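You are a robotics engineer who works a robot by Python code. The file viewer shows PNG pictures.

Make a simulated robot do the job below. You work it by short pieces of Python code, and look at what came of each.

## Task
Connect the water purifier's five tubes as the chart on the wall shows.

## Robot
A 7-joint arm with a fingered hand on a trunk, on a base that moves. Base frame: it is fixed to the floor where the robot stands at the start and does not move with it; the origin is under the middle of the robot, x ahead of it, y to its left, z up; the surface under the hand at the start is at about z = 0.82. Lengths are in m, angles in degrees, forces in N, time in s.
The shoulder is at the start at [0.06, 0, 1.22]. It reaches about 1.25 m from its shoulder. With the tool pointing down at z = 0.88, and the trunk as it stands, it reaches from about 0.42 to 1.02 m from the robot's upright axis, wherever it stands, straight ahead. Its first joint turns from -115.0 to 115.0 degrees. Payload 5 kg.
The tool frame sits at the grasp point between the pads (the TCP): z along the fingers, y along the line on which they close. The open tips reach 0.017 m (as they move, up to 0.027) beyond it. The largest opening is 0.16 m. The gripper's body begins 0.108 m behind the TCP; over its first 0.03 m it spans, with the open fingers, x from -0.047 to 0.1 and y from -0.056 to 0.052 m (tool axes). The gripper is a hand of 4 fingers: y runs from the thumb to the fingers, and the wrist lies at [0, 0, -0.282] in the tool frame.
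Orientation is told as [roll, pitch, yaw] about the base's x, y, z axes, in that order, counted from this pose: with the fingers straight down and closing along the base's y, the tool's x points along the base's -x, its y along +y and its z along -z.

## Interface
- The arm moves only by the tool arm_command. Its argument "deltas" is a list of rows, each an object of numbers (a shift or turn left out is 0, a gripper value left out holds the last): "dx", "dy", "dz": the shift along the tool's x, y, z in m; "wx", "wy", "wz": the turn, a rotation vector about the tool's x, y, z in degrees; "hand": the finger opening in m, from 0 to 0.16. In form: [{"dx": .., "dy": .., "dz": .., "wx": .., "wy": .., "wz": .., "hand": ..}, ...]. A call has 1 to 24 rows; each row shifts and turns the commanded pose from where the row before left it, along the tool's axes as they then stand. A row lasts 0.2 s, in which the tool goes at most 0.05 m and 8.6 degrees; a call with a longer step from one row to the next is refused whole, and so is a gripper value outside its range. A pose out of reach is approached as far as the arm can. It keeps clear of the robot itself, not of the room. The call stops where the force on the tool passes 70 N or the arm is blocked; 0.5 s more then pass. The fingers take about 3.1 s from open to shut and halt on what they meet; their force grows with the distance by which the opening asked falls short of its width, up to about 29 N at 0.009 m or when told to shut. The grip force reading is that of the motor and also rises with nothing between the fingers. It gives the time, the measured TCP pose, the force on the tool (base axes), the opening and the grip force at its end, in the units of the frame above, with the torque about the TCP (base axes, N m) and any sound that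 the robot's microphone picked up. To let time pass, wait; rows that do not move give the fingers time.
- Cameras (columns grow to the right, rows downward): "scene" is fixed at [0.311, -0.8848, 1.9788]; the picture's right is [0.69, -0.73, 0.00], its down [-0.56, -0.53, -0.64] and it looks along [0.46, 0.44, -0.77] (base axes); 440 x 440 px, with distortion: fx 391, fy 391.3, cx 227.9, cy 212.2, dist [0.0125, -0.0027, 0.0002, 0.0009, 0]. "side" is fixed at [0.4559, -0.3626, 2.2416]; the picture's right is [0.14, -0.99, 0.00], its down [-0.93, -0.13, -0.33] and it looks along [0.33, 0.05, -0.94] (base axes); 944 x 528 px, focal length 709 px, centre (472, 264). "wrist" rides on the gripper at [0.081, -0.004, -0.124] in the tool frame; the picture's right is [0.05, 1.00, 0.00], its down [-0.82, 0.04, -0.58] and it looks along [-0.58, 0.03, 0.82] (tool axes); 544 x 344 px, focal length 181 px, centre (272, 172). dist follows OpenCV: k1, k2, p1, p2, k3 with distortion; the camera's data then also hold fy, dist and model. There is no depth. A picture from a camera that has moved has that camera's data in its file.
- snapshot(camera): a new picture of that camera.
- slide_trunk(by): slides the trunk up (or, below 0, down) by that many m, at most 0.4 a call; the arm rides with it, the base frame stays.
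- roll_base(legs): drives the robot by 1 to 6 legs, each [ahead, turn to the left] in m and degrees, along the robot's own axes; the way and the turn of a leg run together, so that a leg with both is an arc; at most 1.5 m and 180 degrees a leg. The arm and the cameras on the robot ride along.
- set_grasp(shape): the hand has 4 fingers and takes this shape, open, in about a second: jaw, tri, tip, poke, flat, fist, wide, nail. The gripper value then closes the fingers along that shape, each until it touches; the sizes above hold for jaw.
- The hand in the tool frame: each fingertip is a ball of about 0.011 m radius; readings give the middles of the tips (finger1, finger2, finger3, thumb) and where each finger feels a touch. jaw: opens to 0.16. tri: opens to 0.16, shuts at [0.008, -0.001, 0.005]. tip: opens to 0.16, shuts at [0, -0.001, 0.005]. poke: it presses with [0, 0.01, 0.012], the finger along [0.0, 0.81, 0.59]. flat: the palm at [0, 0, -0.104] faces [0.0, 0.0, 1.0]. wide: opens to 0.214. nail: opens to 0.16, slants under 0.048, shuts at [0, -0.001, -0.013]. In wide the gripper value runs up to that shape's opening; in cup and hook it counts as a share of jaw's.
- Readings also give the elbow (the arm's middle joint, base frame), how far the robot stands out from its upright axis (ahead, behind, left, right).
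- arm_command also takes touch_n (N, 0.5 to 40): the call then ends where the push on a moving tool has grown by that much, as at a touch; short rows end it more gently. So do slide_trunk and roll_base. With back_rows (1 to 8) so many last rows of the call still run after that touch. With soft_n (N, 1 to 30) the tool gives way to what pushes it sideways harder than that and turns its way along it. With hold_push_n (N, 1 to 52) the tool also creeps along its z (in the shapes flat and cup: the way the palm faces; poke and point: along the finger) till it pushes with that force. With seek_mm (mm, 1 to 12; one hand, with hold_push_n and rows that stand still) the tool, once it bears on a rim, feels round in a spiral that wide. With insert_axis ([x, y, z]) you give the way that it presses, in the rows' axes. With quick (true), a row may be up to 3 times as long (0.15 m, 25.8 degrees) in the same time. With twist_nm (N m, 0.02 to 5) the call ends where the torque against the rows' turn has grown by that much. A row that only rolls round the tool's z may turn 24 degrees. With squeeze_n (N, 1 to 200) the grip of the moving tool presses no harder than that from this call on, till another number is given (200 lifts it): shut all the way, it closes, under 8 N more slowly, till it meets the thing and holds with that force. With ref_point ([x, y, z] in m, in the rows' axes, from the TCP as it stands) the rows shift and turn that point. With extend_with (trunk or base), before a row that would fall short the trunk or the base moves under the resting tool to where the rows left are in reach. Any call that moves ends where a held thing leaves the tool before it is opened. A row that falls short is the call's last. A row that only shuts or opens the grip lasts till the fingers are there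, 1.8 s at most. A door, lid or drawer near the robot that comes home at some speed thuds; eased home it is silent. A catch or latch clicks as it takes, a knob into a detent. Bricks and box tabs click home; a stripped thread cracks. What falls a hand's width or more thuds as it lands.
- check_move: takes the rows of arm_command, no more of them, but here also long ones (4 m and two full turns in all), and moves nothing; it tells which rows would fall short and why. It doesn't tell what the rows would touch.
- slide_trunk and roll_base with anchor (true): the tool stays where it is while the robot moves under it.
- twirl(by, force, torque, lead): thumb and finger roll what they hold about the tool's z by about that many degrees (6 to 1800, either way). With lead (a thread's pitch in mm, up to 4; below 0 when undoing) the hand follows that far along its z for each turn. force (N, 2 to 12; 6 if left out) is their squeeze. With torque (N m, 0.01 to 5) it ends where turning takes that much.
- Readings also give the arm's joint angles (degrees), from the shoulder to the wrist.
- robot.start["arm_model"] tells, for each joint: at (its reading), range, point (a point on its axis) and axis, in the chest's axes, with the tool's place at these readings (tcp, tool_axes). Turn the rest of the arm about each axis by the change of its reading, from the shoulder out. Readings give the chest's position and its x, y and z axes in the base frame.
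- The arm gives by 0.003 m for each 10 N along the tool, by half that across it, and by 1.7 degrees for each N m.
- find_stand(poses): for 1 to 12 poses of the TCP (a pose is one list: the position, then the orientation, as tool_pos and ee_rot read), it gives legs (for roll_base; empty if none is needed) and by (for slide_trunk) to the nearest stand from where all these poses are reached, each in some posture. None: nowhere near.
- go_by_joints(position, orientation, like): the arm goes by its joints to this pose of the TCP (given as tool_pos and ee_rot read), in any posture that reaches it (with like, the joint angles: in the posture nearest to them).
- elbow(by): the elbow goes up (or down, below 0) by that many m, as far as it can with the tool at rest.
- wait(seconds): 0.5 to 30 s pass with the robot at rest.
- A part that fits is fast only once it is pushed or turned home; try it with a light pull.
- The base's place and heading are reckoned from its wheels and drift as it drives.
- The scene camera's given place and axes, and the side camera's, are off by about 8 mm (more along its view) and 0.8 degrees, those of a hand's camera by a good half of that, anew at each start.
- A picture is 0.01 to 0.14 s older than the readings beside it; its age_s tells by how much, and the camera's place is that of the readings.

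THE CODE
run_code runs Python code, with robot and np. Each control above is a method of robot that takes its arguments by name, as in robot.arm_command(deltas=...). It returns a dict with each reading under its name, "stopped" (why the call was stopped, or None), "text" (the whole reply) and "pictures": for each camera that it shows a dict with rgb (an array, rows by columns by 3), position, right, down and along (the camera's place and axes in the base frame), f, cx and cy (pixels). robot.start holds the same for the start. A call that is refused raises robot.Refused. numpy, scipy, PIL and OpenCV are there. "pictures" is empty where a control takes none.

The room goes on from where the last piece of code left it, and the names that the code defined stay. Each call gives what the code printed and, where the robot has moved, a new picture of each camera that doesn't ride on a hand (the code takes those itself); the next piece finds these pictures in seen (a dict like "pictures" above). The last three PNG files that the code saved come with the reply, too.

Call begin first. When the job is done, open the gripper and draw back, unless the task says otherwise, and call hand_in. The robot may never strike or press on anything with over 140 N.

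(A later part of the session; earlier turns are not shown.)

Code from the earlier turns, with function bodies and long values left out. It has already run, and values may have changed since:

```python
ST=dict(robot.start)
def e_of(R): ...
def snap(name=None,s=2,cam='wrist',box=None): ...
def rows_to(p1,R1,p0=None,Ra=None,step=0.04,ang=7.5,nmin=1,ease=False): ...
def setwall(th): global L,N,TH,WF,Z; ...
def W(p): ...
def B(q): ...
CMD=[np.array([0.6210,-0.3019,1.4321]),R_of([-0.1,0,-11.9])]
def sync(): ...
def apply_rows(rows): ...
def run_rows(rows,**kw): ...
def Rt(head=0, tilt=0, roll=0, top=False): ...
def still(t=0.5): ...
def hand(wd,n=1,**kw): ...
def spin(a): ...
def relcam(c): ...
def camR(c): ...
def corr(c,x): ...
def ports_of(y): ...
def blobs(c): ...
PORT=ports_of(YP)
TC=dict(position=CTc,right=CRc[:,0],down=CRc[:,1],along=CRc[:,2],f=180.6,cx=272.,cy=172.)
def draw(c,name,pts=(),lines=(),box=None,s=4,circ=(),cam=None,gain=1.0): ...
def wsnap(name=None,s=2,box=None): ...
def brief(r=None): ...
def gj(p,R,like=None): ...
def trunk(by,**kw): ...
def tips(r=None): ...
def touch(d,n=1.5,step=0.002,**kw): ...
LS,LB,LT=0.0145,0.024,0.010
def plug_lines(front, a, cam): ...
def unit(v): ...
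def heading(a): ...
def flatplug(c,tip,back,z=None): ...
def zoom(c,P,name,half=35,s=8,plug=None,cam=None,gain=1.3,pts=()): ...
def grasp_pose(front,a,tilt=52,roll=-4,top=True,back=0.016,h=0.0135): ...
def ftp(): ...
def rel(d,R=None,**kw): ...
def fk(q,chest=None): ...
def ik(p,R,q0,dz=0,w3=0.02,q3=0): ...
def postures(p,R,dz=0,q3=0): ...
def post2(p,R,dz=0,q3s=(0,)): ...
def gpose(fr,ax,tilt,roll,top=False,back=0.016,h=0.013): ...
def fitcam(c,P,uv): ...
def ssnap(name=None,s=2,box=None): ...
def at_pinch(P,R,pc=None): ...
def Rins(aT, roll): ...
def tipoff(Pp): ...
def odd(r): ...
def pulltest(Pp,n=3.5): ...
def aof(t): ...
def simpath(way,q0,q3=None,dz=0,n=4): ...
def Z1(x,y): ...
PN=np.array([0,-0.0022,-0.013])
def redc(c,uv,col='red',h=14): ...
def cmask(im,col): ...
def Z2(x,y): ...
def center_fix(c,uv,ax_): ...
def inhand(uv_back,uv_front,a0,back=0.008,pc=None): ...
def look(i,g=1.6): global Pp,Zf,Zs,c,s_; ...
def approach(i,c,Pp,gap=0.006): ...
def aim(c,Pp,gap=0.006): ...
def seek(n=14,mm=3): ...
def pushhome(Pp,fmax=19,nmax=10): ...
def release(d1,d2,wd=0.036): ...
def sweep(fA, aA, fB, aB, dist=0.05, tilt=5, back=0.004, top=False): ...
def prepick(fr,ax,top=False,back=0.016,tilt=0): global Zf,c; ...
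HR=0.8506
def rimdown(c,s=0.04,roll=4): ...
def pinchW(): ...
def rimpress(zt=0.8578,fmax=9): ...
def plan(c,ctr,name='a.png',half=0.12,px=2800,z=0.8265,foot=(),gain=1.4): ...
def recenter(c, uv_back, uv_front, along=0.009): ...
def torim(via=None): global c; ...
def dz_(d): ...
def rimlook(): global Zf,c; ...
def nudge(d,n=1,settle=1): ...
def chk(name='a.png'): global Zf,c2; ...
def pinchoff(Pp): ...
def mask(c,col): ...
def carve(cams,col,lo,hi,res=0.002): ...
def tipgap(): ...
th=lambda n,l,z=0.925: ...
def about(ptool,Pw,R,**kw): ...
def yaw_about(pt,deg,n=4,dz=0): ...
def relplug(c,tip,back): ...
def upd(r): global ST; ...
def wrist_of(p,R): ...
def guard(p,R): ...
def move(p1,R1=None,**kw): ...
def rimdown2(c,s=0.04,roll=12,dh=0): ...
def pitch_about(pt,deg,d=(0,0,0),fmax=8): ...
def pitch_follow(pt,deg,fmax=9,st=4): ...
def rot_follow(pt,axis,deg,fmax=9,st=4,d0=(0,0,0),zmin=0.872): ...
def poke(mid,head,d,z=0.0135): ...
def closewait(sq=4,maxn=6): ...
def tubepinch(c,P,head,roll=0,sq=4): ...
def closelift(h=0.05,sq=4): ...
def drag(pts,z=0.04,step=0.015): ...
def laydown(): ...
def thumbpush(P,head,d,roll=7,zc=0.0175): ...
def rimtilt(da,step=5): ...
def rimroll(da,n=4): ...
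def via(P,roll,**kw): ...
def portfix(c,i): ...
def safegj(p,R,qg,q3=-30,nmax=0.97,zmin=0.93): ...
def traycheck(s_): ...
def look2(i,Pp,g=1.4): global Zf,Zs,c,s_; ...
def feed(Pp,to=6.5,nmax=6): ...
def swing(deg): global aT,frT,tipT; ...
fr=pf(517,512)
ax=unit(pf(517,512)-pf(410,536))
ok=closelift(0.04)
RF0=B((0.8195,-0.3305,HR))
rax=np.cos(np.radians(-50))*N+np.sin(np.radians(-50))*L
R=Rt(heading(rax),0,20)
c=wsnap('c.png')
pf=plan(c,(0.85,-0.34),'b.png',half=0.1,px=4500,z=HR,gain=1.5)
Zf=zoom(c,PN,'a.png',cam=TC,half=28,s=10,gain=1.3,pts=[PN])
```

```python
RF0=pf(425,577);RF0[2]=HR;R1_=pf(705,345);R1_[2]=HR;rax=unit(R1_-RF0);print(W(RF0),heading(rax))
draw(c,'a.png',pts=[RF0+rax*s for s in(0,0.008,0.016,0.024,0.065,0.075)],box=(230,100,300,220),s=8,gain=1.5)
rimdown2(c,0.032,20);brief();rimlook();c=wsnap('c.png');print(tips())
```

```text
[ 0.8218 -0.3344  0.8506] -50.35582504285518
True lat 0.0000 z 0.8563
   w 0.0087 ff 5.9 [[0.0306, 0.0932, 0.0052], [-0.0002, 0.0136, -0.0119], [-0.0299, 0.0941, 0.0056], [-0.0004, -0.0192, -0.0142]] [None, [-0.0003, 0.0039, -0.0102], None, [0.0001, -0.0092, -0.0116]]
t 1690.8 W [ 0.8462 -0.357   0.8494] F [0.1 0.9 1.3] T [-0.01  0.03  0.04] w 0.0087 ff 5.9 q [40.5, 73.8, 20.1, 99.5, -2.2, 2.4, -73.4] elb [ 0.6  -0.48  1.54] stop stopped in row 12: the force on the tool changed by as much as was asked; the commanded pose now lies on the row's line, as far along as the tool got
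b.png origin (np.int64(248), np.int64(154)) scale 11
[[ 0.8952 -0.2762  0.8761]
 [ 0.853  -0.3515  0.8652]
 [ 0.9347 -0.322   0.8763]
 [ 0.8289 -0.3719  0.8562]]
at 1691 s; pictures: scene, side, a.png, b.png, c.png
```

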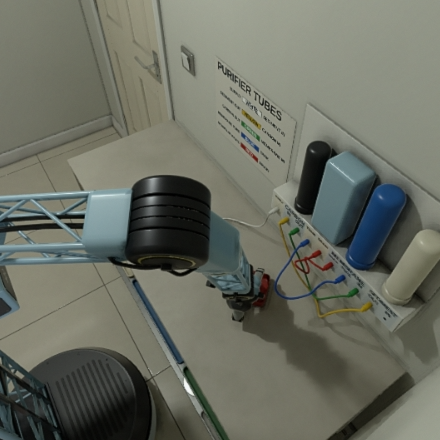

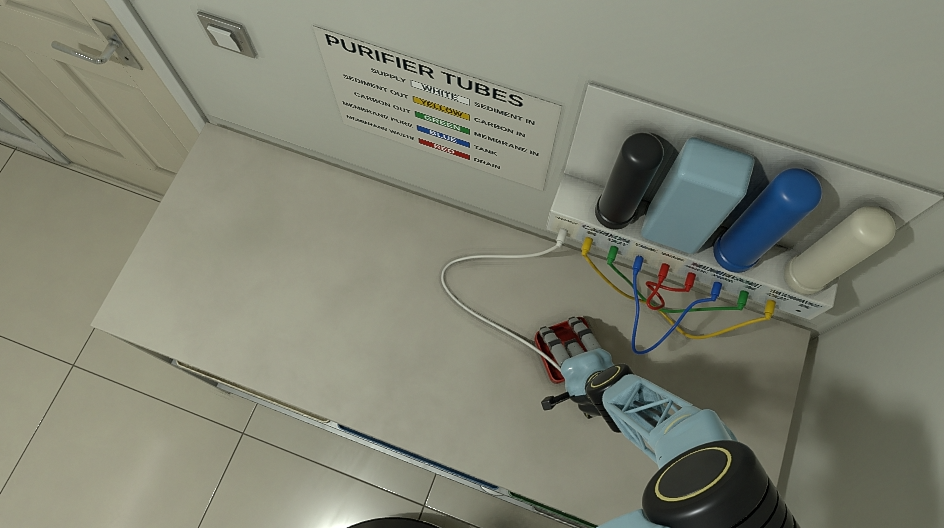

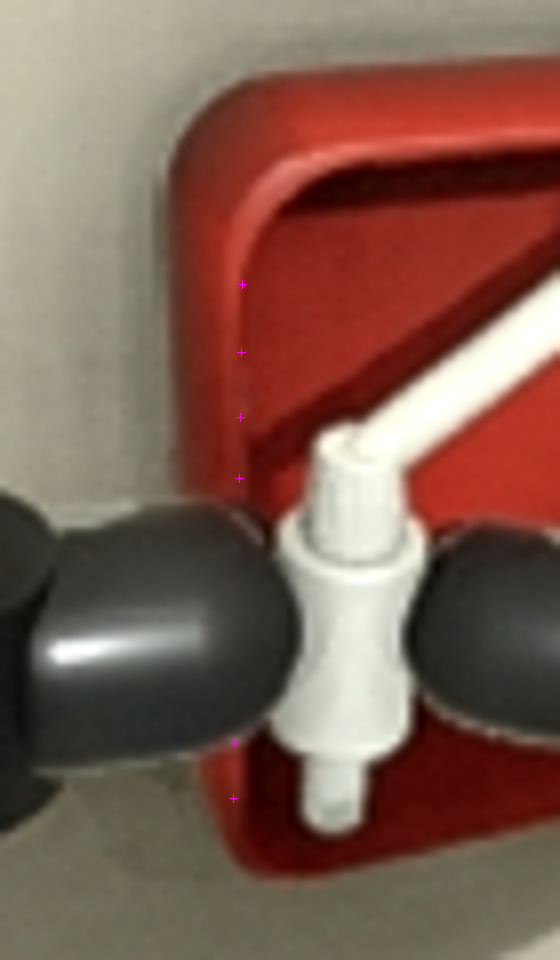

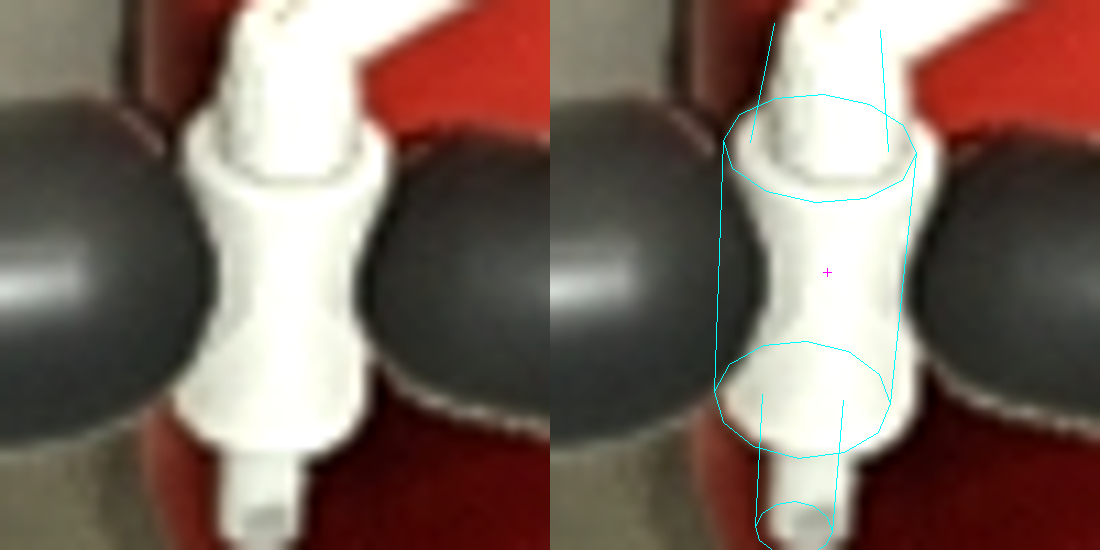

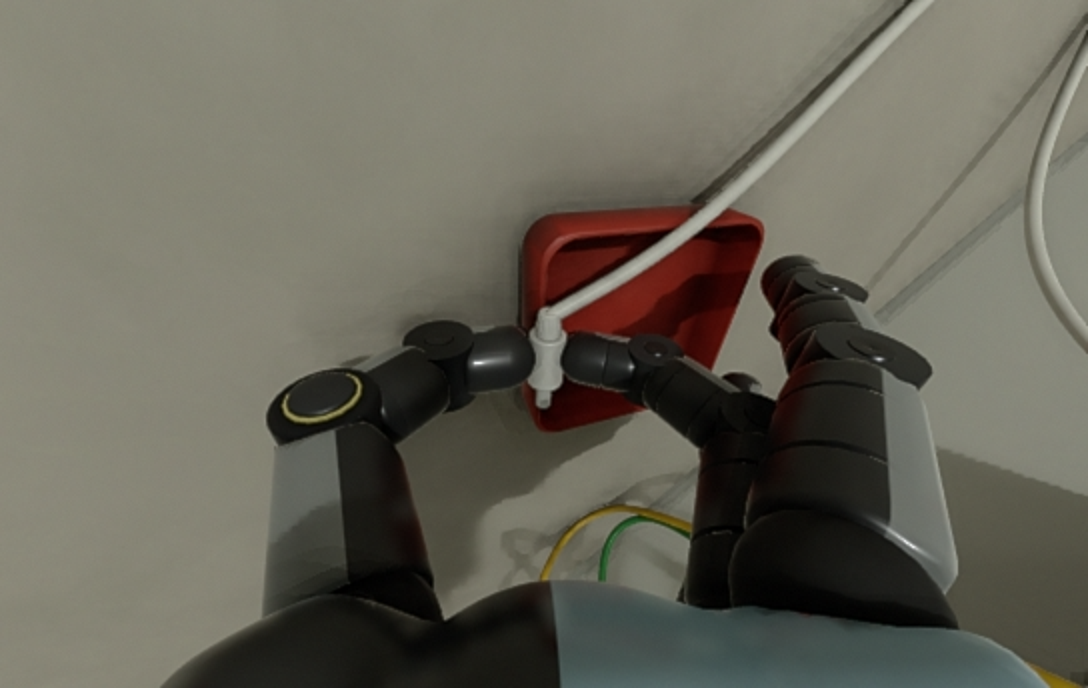

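```python
run_rows([{},{}],squeeze_n=1.5);dz_(-0.002);ftp()
ok=rimtilt(-20);print(ok);rimlook();c=wsnap('c.png');print(W(pinchW()),tips()[:,2])
```

```text
w 0.0098 ff 1.4 [[0.0296, 0.117, -0.0074], [0.0, 0.0141, -0.0114], [-0.0299, 0.1153, -0.0081], [-0.0004, -0.0192, -0.0142]] [None, [0.0002, 0.0056, -0.0101], None, [-0.0001, -0.0088, -0.0107]]
   tilt 20.4 z 0.8605 F [-0.   0.7  3.7] 0.0097 [38.5, 73.0, 18.4, 102.3, -1.3, -4.6, -72.3] elb l -0.47
   tilt 22.2 z 0.8617 F [-0.5  0.8  2.8] 0.0097 [36.1, 72.4, 16.5, 105.0, 0.0, -12.7, -71.4] elb l -0.45
   tilt 24.7 z 0.8608 F [ 0.2 -1.1  3.9] 0.0097 [33.6, 72.3, 14.7, 107.1, 1.8, -19.9, -70.9] elb l -0.43
   tilt 28.0 z 0.8608 F [0.1 1.5 2.3] 0.0095 [31.3, 72.6, 13.1, 109.0, 3.9, -27.3, -70.4] elb l -0.42
   w 0.0095 ff 1.5 [[0.0296, 0.117, -0.0074], [0.0, 0.0141, -0.0114], [-0.0304, 0.1165, -0.0096], [0.0006, -0.0196, -0.0138]] [None, [0.0008, 0.0044, -0.011], None, [0.001, -0.0097, -0.0108]]
True
b.png origin (np.int64(248), np.int64(154)) scale 11
[ 0.8405 -0.3612  0.8607] [0.8869 0.8649 0.908  0.8553]
at 1696 s; pictures: scene, side, b.png, c.png
```

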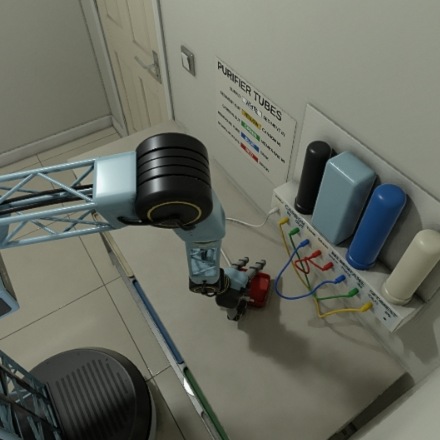

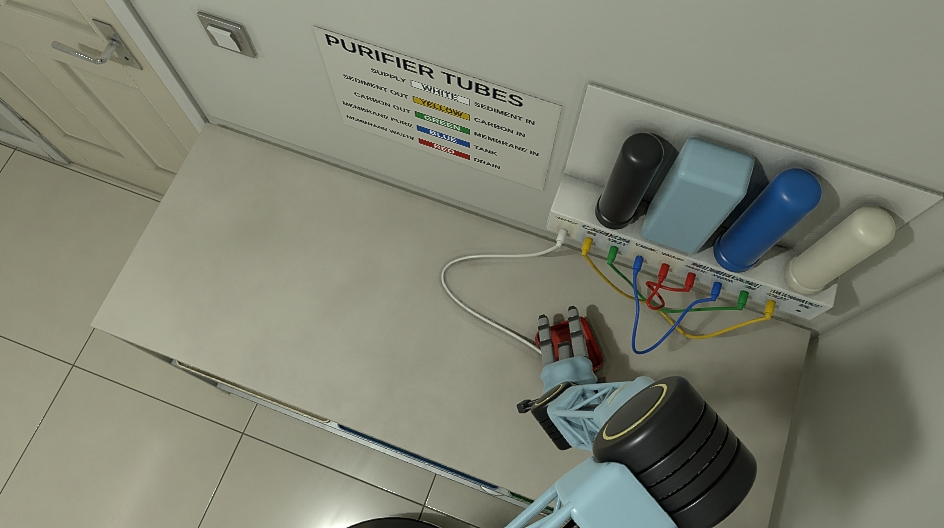

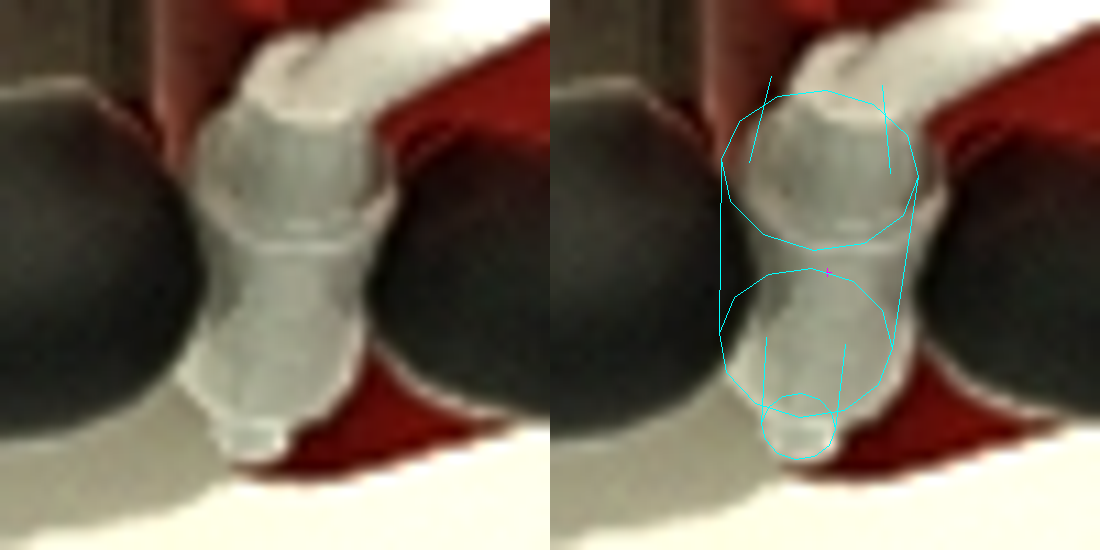

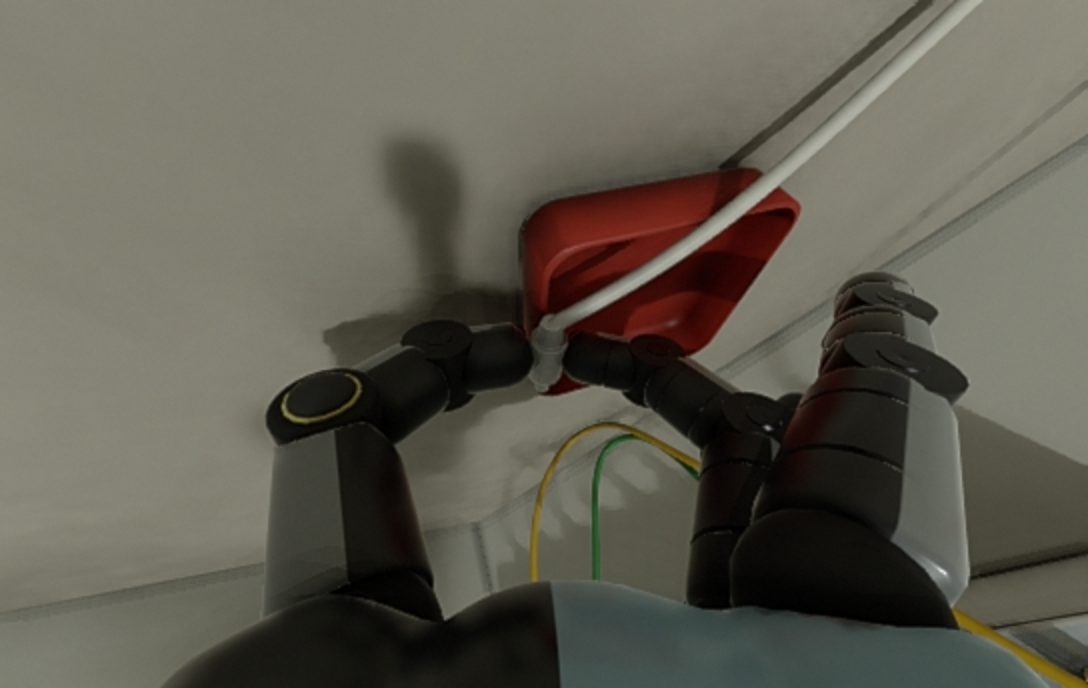

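```python
dz_(-0.0012);ok=rimtilt(-14)
if ok:
    dz_(-0.0012);ok=rimtilt(-12)
print(ok);rimlook();c=wsnap('c.png');print(W(pinchW()),tips()[:,2])
```

```text
tilt 31.1 z 0.8602 F [-0.2  0.2  2.3] 0.0096 [28.7, 73.1, 11.7, 110.2, 6.6, -33.6, -70.2] elb l -0.40
   tilt 35.0 z 0.8594 F [0.6 0.7 3.6] 0.0095 [26.5, 74.1, 10.7, 111.3, 8.8, -40.4, -70.0] elb l -0.39
   tilt 38.8 z 0.8580 F [-0.2  0.5  2. ] 0.0096 [25.0, 75.2, 10.7, 112.0, 12.1, -47.0, -71.0] elb l -0.37
   w 0.0096 ff 1.2 [[0.0304, 0.1166, -0.0091], [0.0003, 0.0142, -0.0109], [-0.0302, 0.1171, -0.0092], [-0.0004, -0.0193, -0.0146]] [None, [-0.0001, 0.0066, -0.0114], None, [0.0011, -0.0083, -0.0116]]
   tilt 42.0 z 0.8577 F [ 0.5 -0.1  3.4] 0.0098 [23.2, 76.5, 10.2, 112.0, 14.3, -52.0, -70.9] elb l -0.36
   tilt 45.5 z 0.8576 F [-0.   1.   3.5] 0.0098 [21.7, 77.8, 9.7, 112.1, 16.1, -57.1, -70.7] elb l -0.35
   tilt 49.2 z 0.8568 F [-0.1  0.9  3. ] 0.0098 [20.1, 79.4, 9.5, 111.7, 18.5, -62.4, -70.3] elb l -0.34
   w 0.0098 ff 1.8 [[0.0304, 0.1166, -0.0091], [0.0003, 0.0142, -0.0109], [-0.0302, 0.1171, -0.0092], [-0.0004, -0.0193, -0.0146]] [None, [0.0003, 0.0061, -0.0116], None, [-0.0002, -0.0081, -0.0126]]
True
b.png origin (np.int64(248), np.int64(154)) scale 11
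[ 0.8395 -0.3617  0.8567] [0.8741 0.8607 0.9154 0.8522]
at 1703 s; pictures: scene, side, b.png, c.png
```

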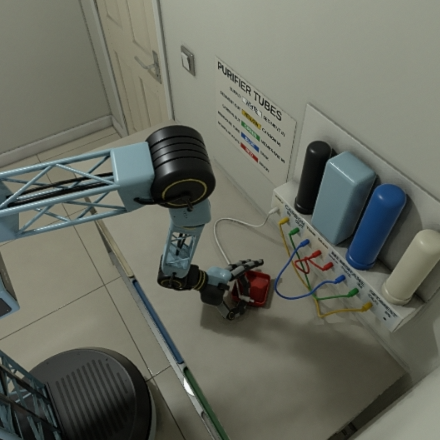

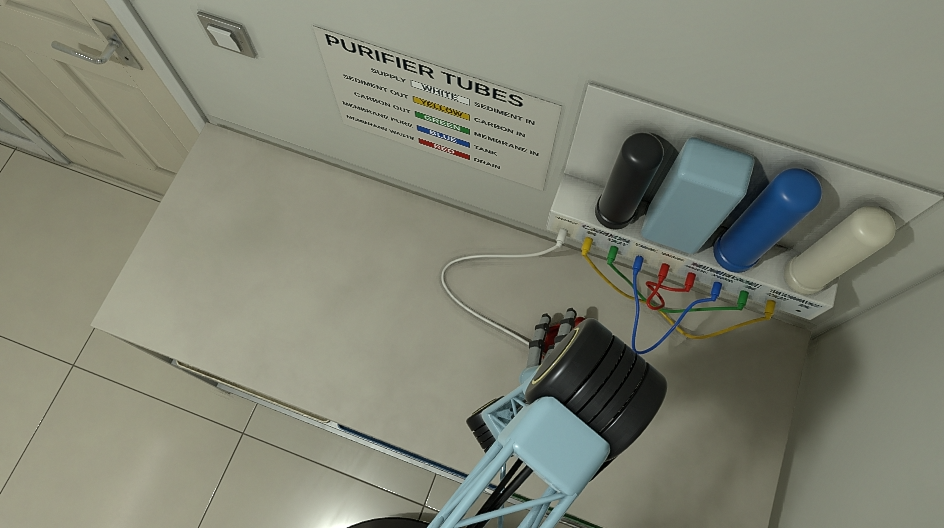

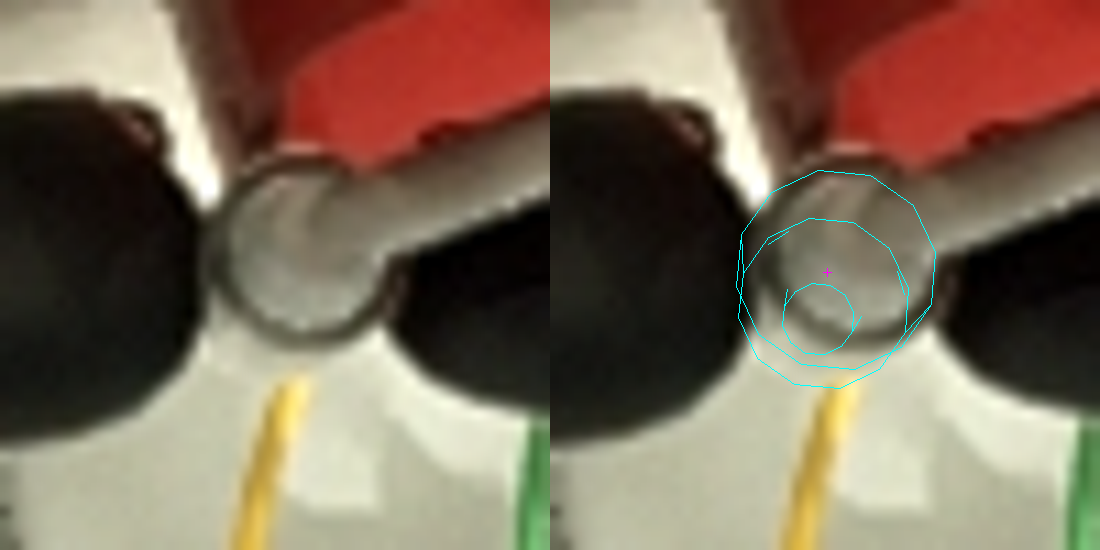

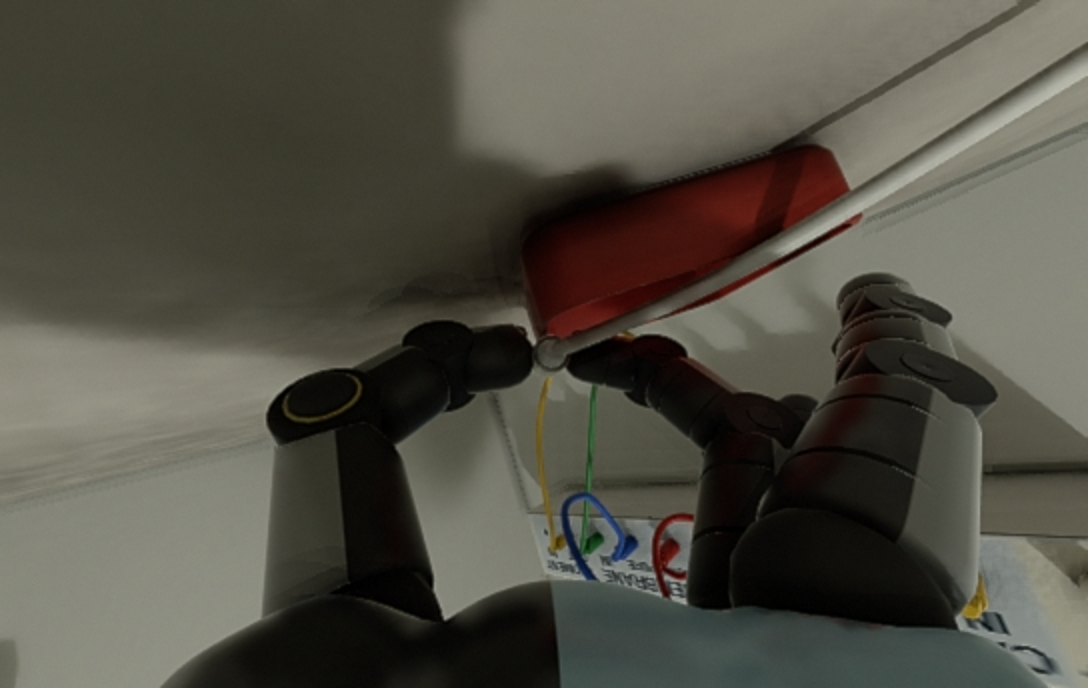

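```python
dz_(-0.0006);r=run_rows([{},{}],squeeze_n=18);still(0.6);ftp();sync()
r=touch(B((0,0.0,0.03)),3,step=0.004);brief()
R=Rt(-25,46,8);r=move(at_pinch(B((0.81,-0.32,0.97)),R),R,step=0.01,ang=4,quiet=True,settle=2);brief();ftp()
c=wsnap('c.png');Zf=zoom(c,PN,'b.png',cam=TC,half=25,s=11,gain=1.7,pts=[PN])
print([j['range'] for j in robot.start['arm_model']['joints']] if 'joints' in robot.start['arm_model'] else robot.start['arm_model'])
```

```text
w 0.0085 ff 18.0 [[0.0303, 0.0965, 0.0039], [-0.0001, 0.0138, -0.0122], [-0.0301, 0.0963, 0.0039], [0.0002, -0.0176, -0.0144]] [[0.0372, 0.0963, 0.01], [-0.0003, 0.0064, -0.0138], None, [-0.0017, -0.0086, -0.0132]]
t 1706.9 W [ 0.8503 -0.3643  0.8787] F [ 0.1  0.1 -0.2] T [-0.01 -0.01 -0.03] w 0.0084 ff 18.4 q [19.8, 76.1, 9.5, 114.5, 19.2, -61.9, -70.2] elb [ 0.69 -0.33  1.52] stop None
t 1709.5 W [ 0.8212 -0.3188  0.9605] F [ 1.1  0.2 -0.6] T [-0.   -0.03  0.  ] w 0.0084 ff 17.9 q [15.8, 64.9, 3.7, 127.2, 5.2, -58.9, -82.0] elb [ 0.67 -0.3   1.61] stop None
   w 0.0084 ff 17.9 [[0.0304, 0.094, 0.0055], [-0.0001, 0.0138, -0.0122], [-0.0301, 0.0948, 0.0044], [0.0002, -0.0176, -0.0144]] [None, [-0.0005, 0.0061, -0.013], None, [-0.0004, -0.0095, -0.0123]]
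b.png origin (np.int64(248), np.int64(154)) scale 11
{'at': [8.66, 13.99, 21.5, 79.74, -5.11, 87.23, -77.5], 'range': [[-112.0, 112.0], [-18.0, 155.0], [-147.0, 147.0], [2.0, 147.0], [-164.0, 164.0], [-115.0, 115.0], [-172.0, 172.0]], 'point': [[0.0599, -0.0001, -0.0999], [0.0599, -0.0001, 0.0001], [0.0957, -0.0056, 0.1454], [0.2201, -0.0085, 0.4748], [0.3668, 0.0201, 0.5106], [0.6723, 0.0879, 0.4955], [0.6723, 0.0878, 0.4255]], 'axis': [[0.0001, 0.0001, -1.0], [0.1506, 0.9886, 0.0001], [0.2389, -0.0365, 0.9704], [-0.2116, 0.9733, 0.0887], [0.9751, 0.2163, -0.0483], [-0.2166, 0.9763, -0.0002], [0.0001, -0.0002, -1.0]], 'slides': [False, False, False, False, False, False, False], 'tcp': [0.6724, 0.0878, 0.2137], 'tool_axes': [[-1.0, -0.0001, -0.0001], [-0.0001, 1.0, -0.0002], [0.0001, -0.0002, -1.0]]}
at 1709 s; pictures: scene, side, c.png, b.png
```

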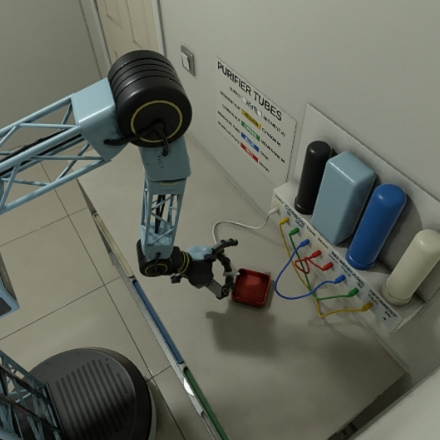

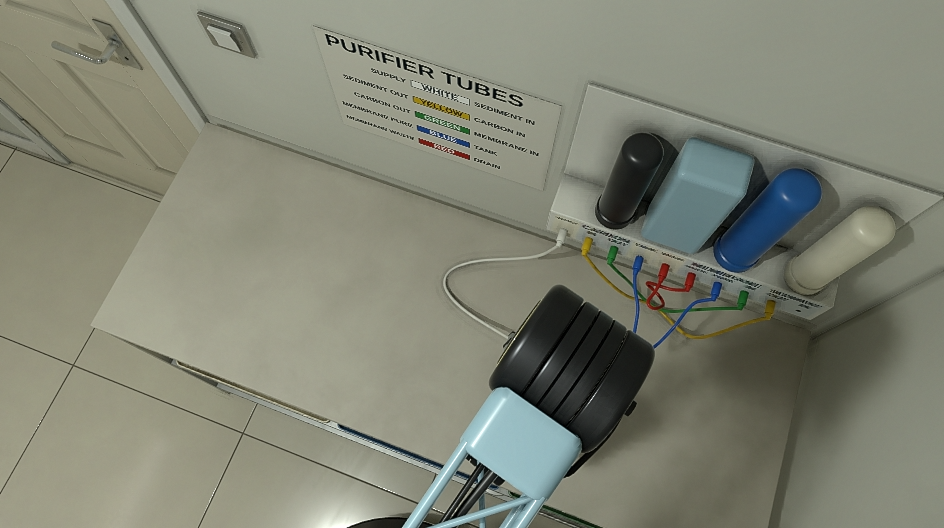

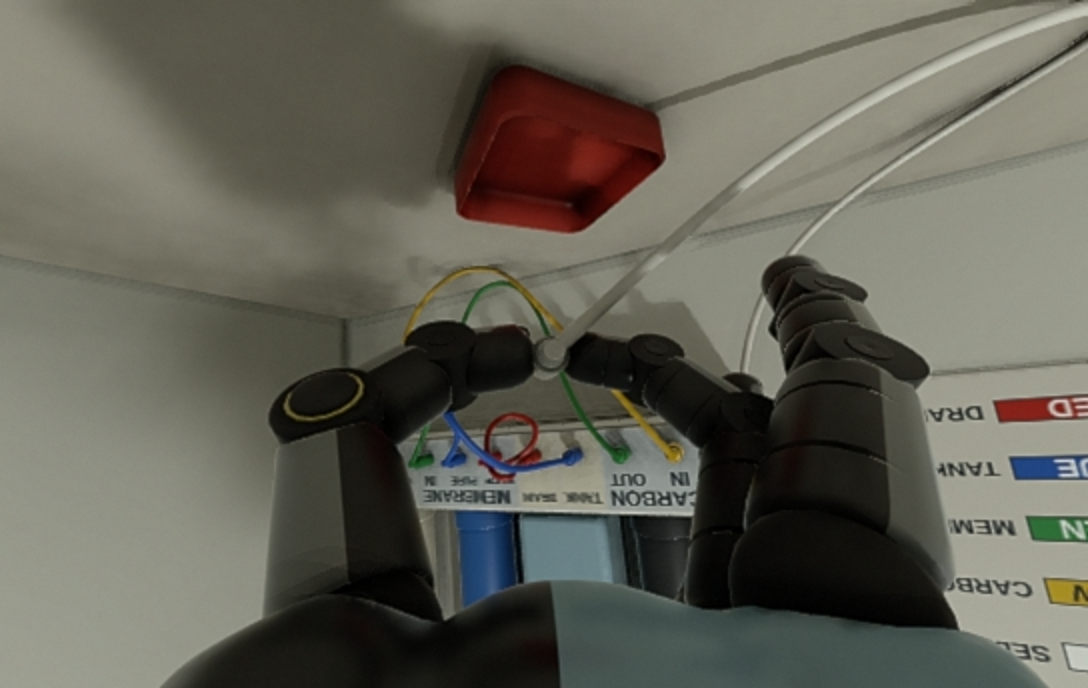

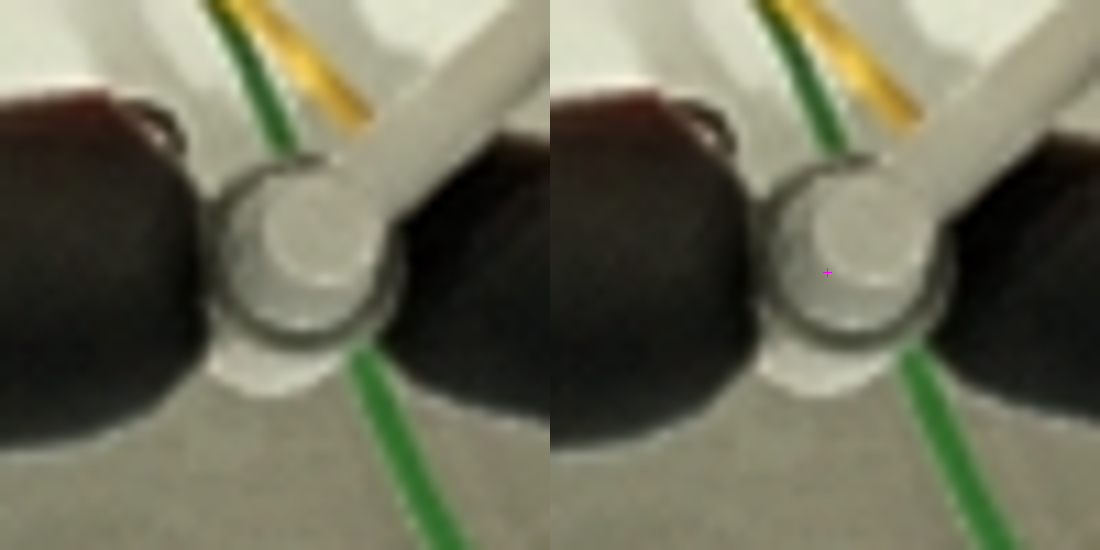

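```python
frT,aT=inhand(Zf(305,253),Zf(276,312),aof(44),back=0.007);tipT=frT+aT*LS
l9=W(PORT[9])[1]
route=[((0.83,-0.29,1.12),0),((0.81,-0.29,1.27),0),((0.79,-0.45,1.24),-5),((0.79,-0.60,1.14),-15),((0.88,l9-0.005,1.07),-38),((0.93,l9-0.01,1.05),-80)]
way=[(CMD[0].copy(),CMD[1].copy())]+[(at_pinch(B(P),Rins(aT,ro)),Rins(aT,ro)) for P,ro in route]
simpath(way,ST['joint angles'],q3=-20,n=2)
```

```text
front [-0.0128 -0.0016 -0.0017] axis [-0.7501 -0.0453  0.6598] t=41.3
    [ -9.  68. -20. 127.  -0. -58. -53.] 0.00 elb [ 0.69 -0.11  1.59] wr [ 0.62 -0.26  1.16]
    [ -5.  57. -20. 131. -14. -53. -64.] 0.00 elb [ 0.66 -0.15  1.68] wr [ 0.63 -0.28  1.24]
    [ -2.  45. -20. 133. -31. -43. -68.] 0.00 elb [ 0.6  -0.17  1.76] wr [ 0.65 -0.3   1.32]
    [ -2.  34. -20. 136. -36. -36. -66.] 0.00 elb [ 0.53 -0.18  1.83] wr [ 0.64 -0.3   1.4 ]
    [ -1.  23. -20. 137. -45. -27. -58.] 0.00 elb [ 0.45 -0.18  1.88] wr [ 0.63 -0.3   1.47]
    [  8.  26. -20. 135. -52. -31. -61.] 0.00 elb [ 0.47 -0.22  1.87] wr [ 0.62 -0.37  1.46]
    [ 16.  30. -20. 131. -57. -33. -63.] 0.00 elb [ 0.49 -0.27  1.85] wr [ 0.61 -0.44  1.44]
    [ 22.  38. -20. 126. -53. -37. -72.] 0.00 elb [ 0.53 -0.31  1.81] wr [ 0.61 -0.5   1.39]
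    [ 27.  46. -20. 120. -50. -39. -80.] 0.00 elb [ 0.56 -0.36  1.75] wr [ 0.61 -0.55  1.34]
    [ 25.  53. -20. 113. -32. -38. -97.] 0.00 elb [ 0.6  -0.36  1.7 ] wr [ 0.66 -0.56  1.29]
    [  23.   61.  -20.  105.  -16.  -39. -114.] 0.00 elb [ 0.63 -0.36  1.64] wr [ 0.7  -0.56  1.23]
    [  17.   68.  -20.  102.   10.  -50. -142.] 0.00 elb [ 0.67 -0.33  1.59] wr [ 0.73 -0.51  1.17]
    [  14.   77.  -20.   95.   26.  -64. -162.] 0.00 elb [ 0.69 -0.31  1.51] wr [ 0.75 -0.49  1.09]
at 1709 s; pictures: none, as the robot has not moved
```

```python
for P,ro in route[:2]:
    r=via(P,ro,step=0.012)
    if r['stopped'] or np.linalg.norm(r['wrist_force'])>4: break
still(1.0);ftp();c=wsnap('c.png');x=snap('a.png',3,'scene',(180,160,420,380))
```

```text
t 1712.6 W [ 0.8399 -0.2849  1.1107] F [-0.6 -0.4 -1.4] T [ 0.01  0.   -0.02] w 0.0084 ff 18.3 q [17.5, 42.5, 2.0, 132.5, -19.6, -36.3, -89.2] elb [ 0.57 -0.28  1.78] stop None
t 1715.8 W [ 0.8214 -0.2855  1.2603] F [-0.   0.1 -0.3] T [ 0.01  0.01 -0.04] w 0.0084 ff 18.1 q [24.4, 22.4, 8.8, 136.8, -29.3, -20.9, -79.0] elb [ 0.43 -0.26  1.88] stop None
   w 0.0084 ff 17.7 [[0.0304, 0.094, 0.0055], [-0.0001, 0.0138, -0.0122], [-0.0301, 0.0948, 0.0044], [0.0002, -0.0176, -0.0144]] [None, [0.0002, 0.0064, -0.0135], None, [0.0004, -0.0087, -0.0137]]
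at 1717 s; pictures: scene, side, c.png, a.png
```

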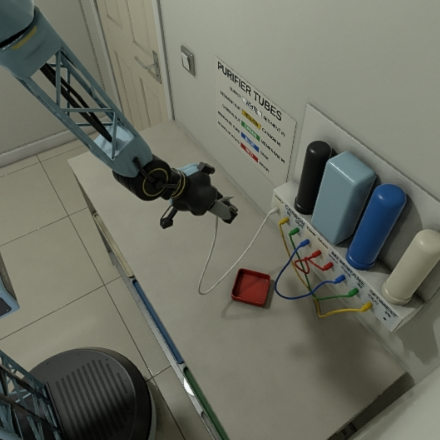

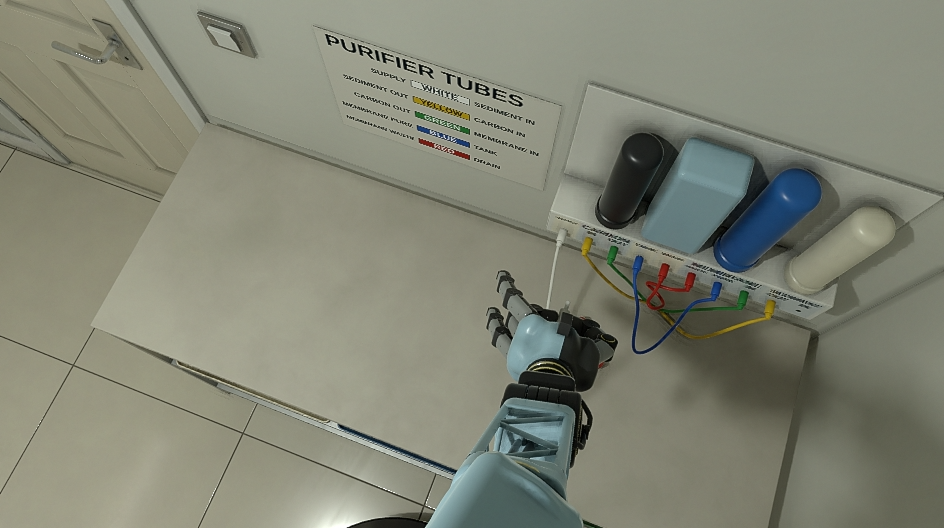

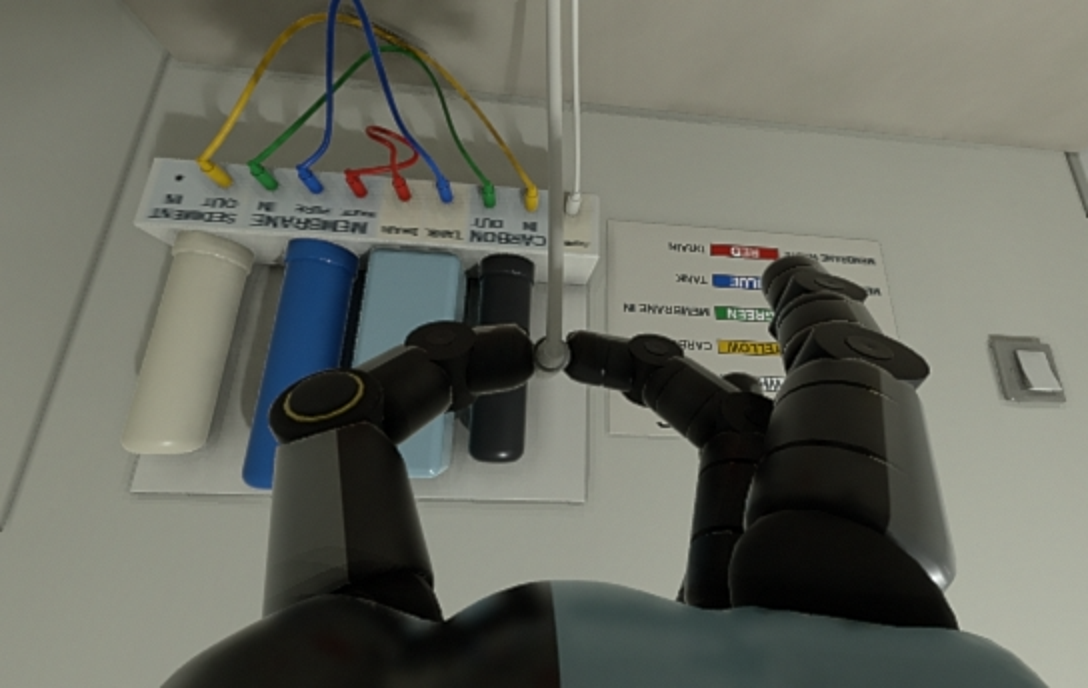

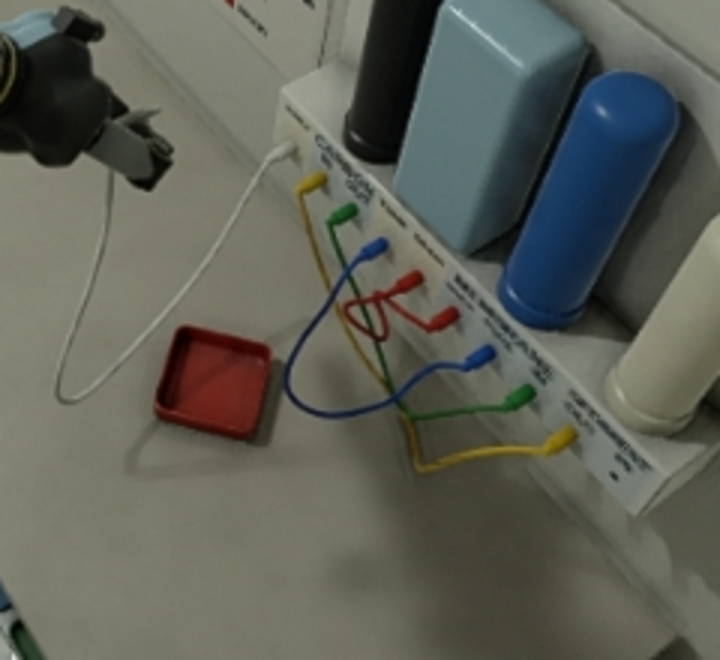

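```python
r=via((0.80,-0.43,1.19),-5,step=0.01);still(0.6);x=snap('a.png',3,'scene',(180,180,420,400));c=wsnap('b.png')
```

```text
t 1721.3 W [ 0.8108 -0.426   1.1797] F [ 0.3  0.6 -0.3] T [ 0.01 -0.03 -0.01] w 0.0084 ff 18.3 q [33.5, 34.6, 2.8, 131.0, -38.0, -28.3, -86.1] elb [ 0.48 -0.35  1.83] stop None
at 1722 s; pictures: scene, side, a.png, b.png
```

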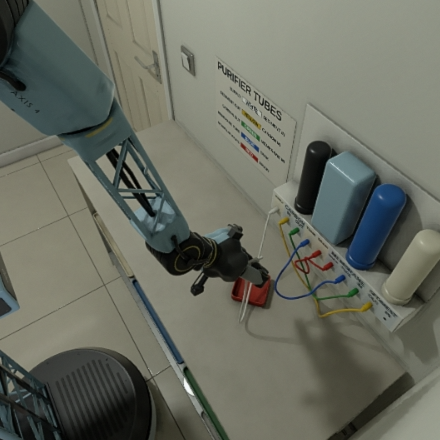

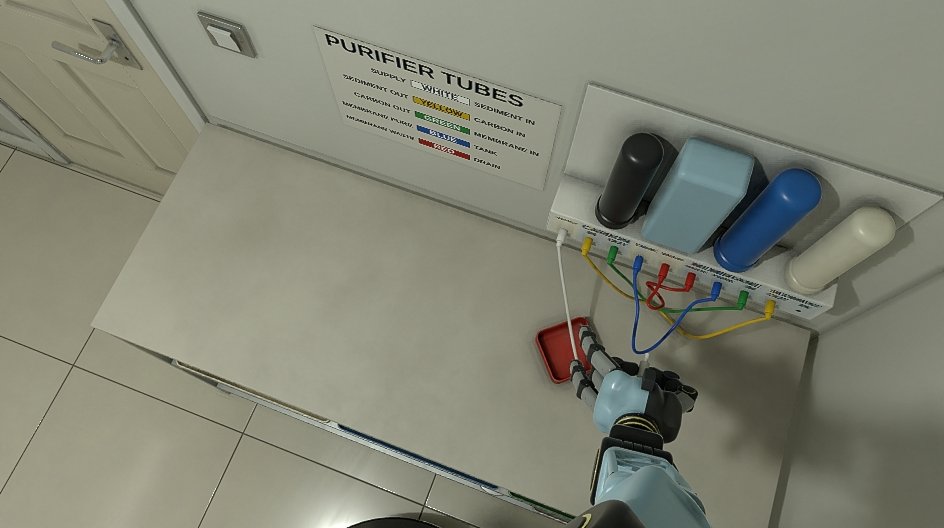

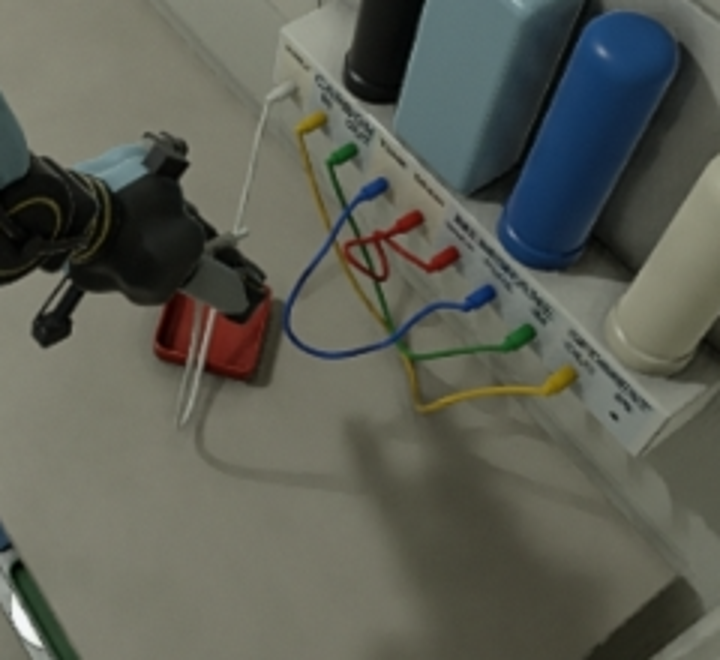

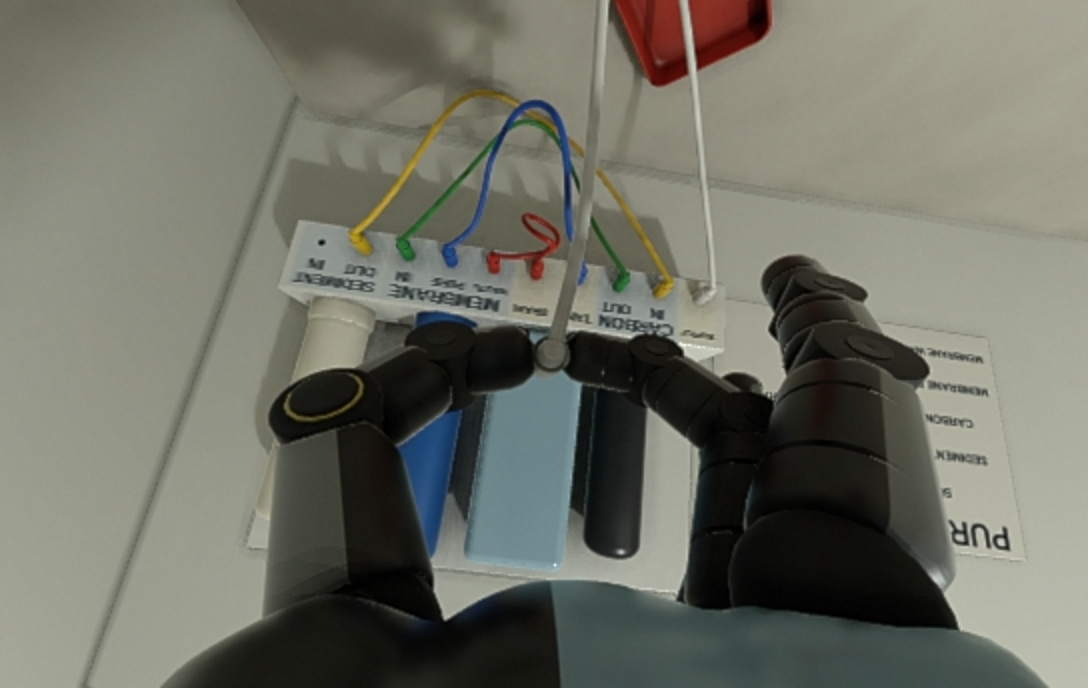

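```python
r=via((0.81,-0.58,1.12),-18,step=0.01);still(0.6);x=snap('a.png',3,'scene',(180,180,420,400));c=wsnap('b.png')
```

```text
t 1725.7 W [ 0.8207 -0.5788  1.1085] F [-0.1 -0.7 -0.1] T [ 0.01 -0.04  0.  ] w 0.0084 ff 17.7 q [33.3, 47.2, -7.8, 119.5, -35.5, -34.4, -98.1] elb [ 0.54 -0.39  1.75] stop None
at 1726 s; pictures: scene, side, a.png, b.png
```

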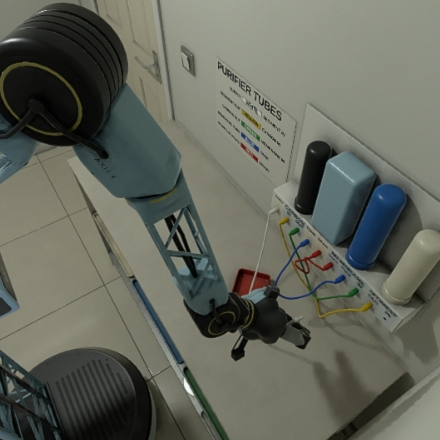

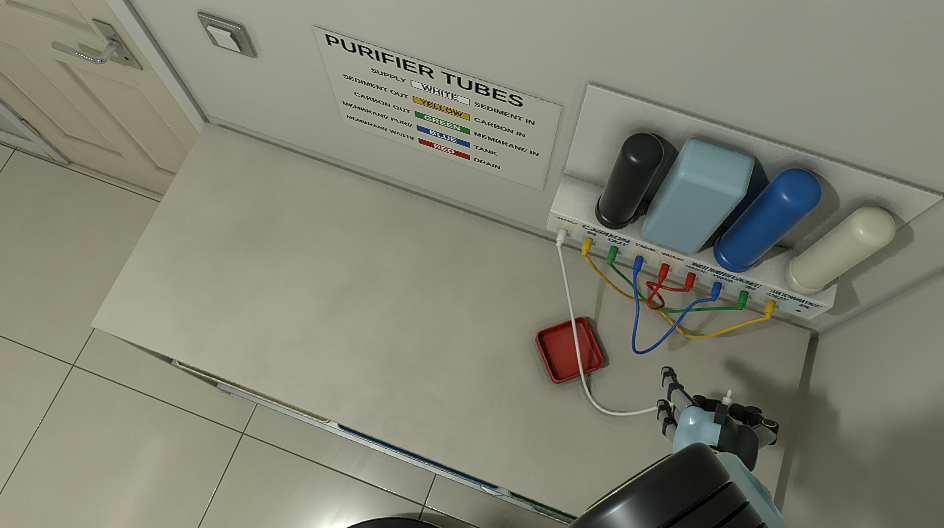

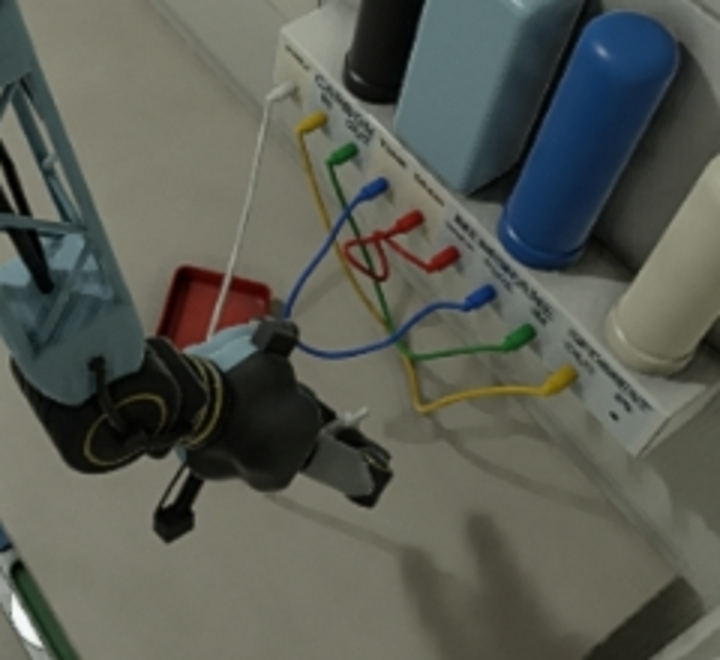

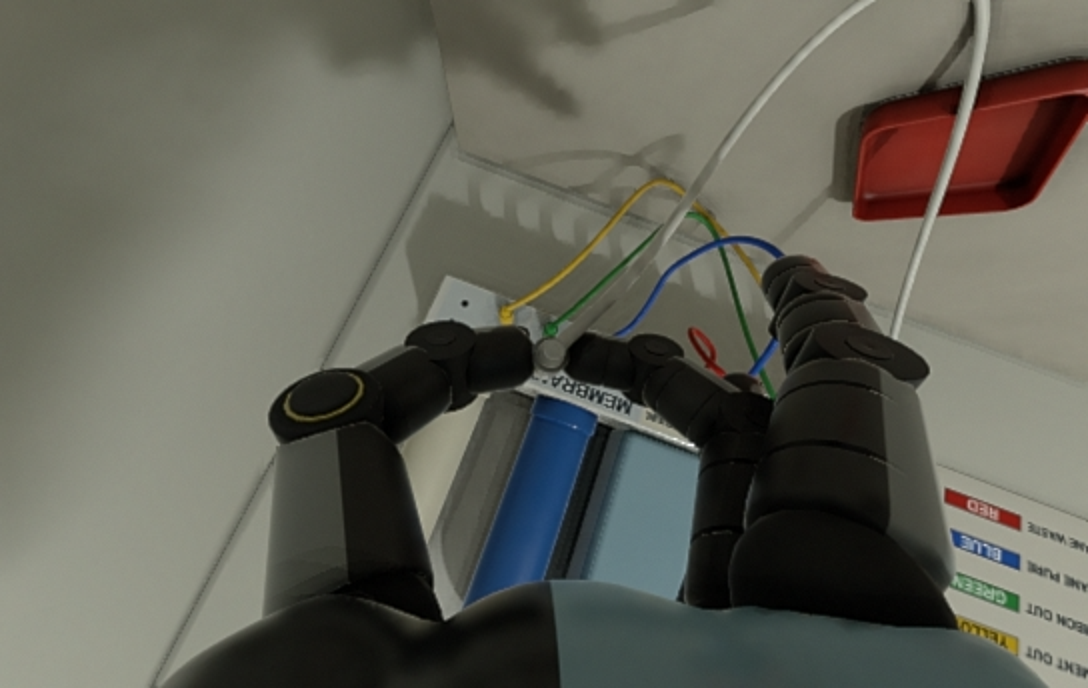

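```python
r=via((0.83,-0.66,1.155),-35,step=0.01)
r=via((0.90,-0.685,1.15),-50,step=0.008);still(0.6);x=snap('a.png',3,'scene',(180,180,420,400));c=wsnap('b.png')
```

```text
t 1728.7 W [ 0.8415 -0.662   1.1461] F [-0.4  0.2  0. ] T [ 0.03 -0.03  0.04] w 0.0084 ff 17.9 q [25.1, 48.8, -18.9, 115.1, -23.4, -37.2, -111.6] elb [ 0.57 -0.36  1.74] stop None
t 1731.5 W [ 0.9113 -0.6867  1.1418] F [-0.5 -0.2 -0.7] T [ 0.04 -0.03  0.03] w 0.0083 ff 18.2 q [13.9, 57.8, -27.2, 107.0, -4.4, -40.0, -124.0] elb [ 0.64 -0.3   1.68] stop None
at 1733 s; pictures: scene, side, a.png, b.png
```

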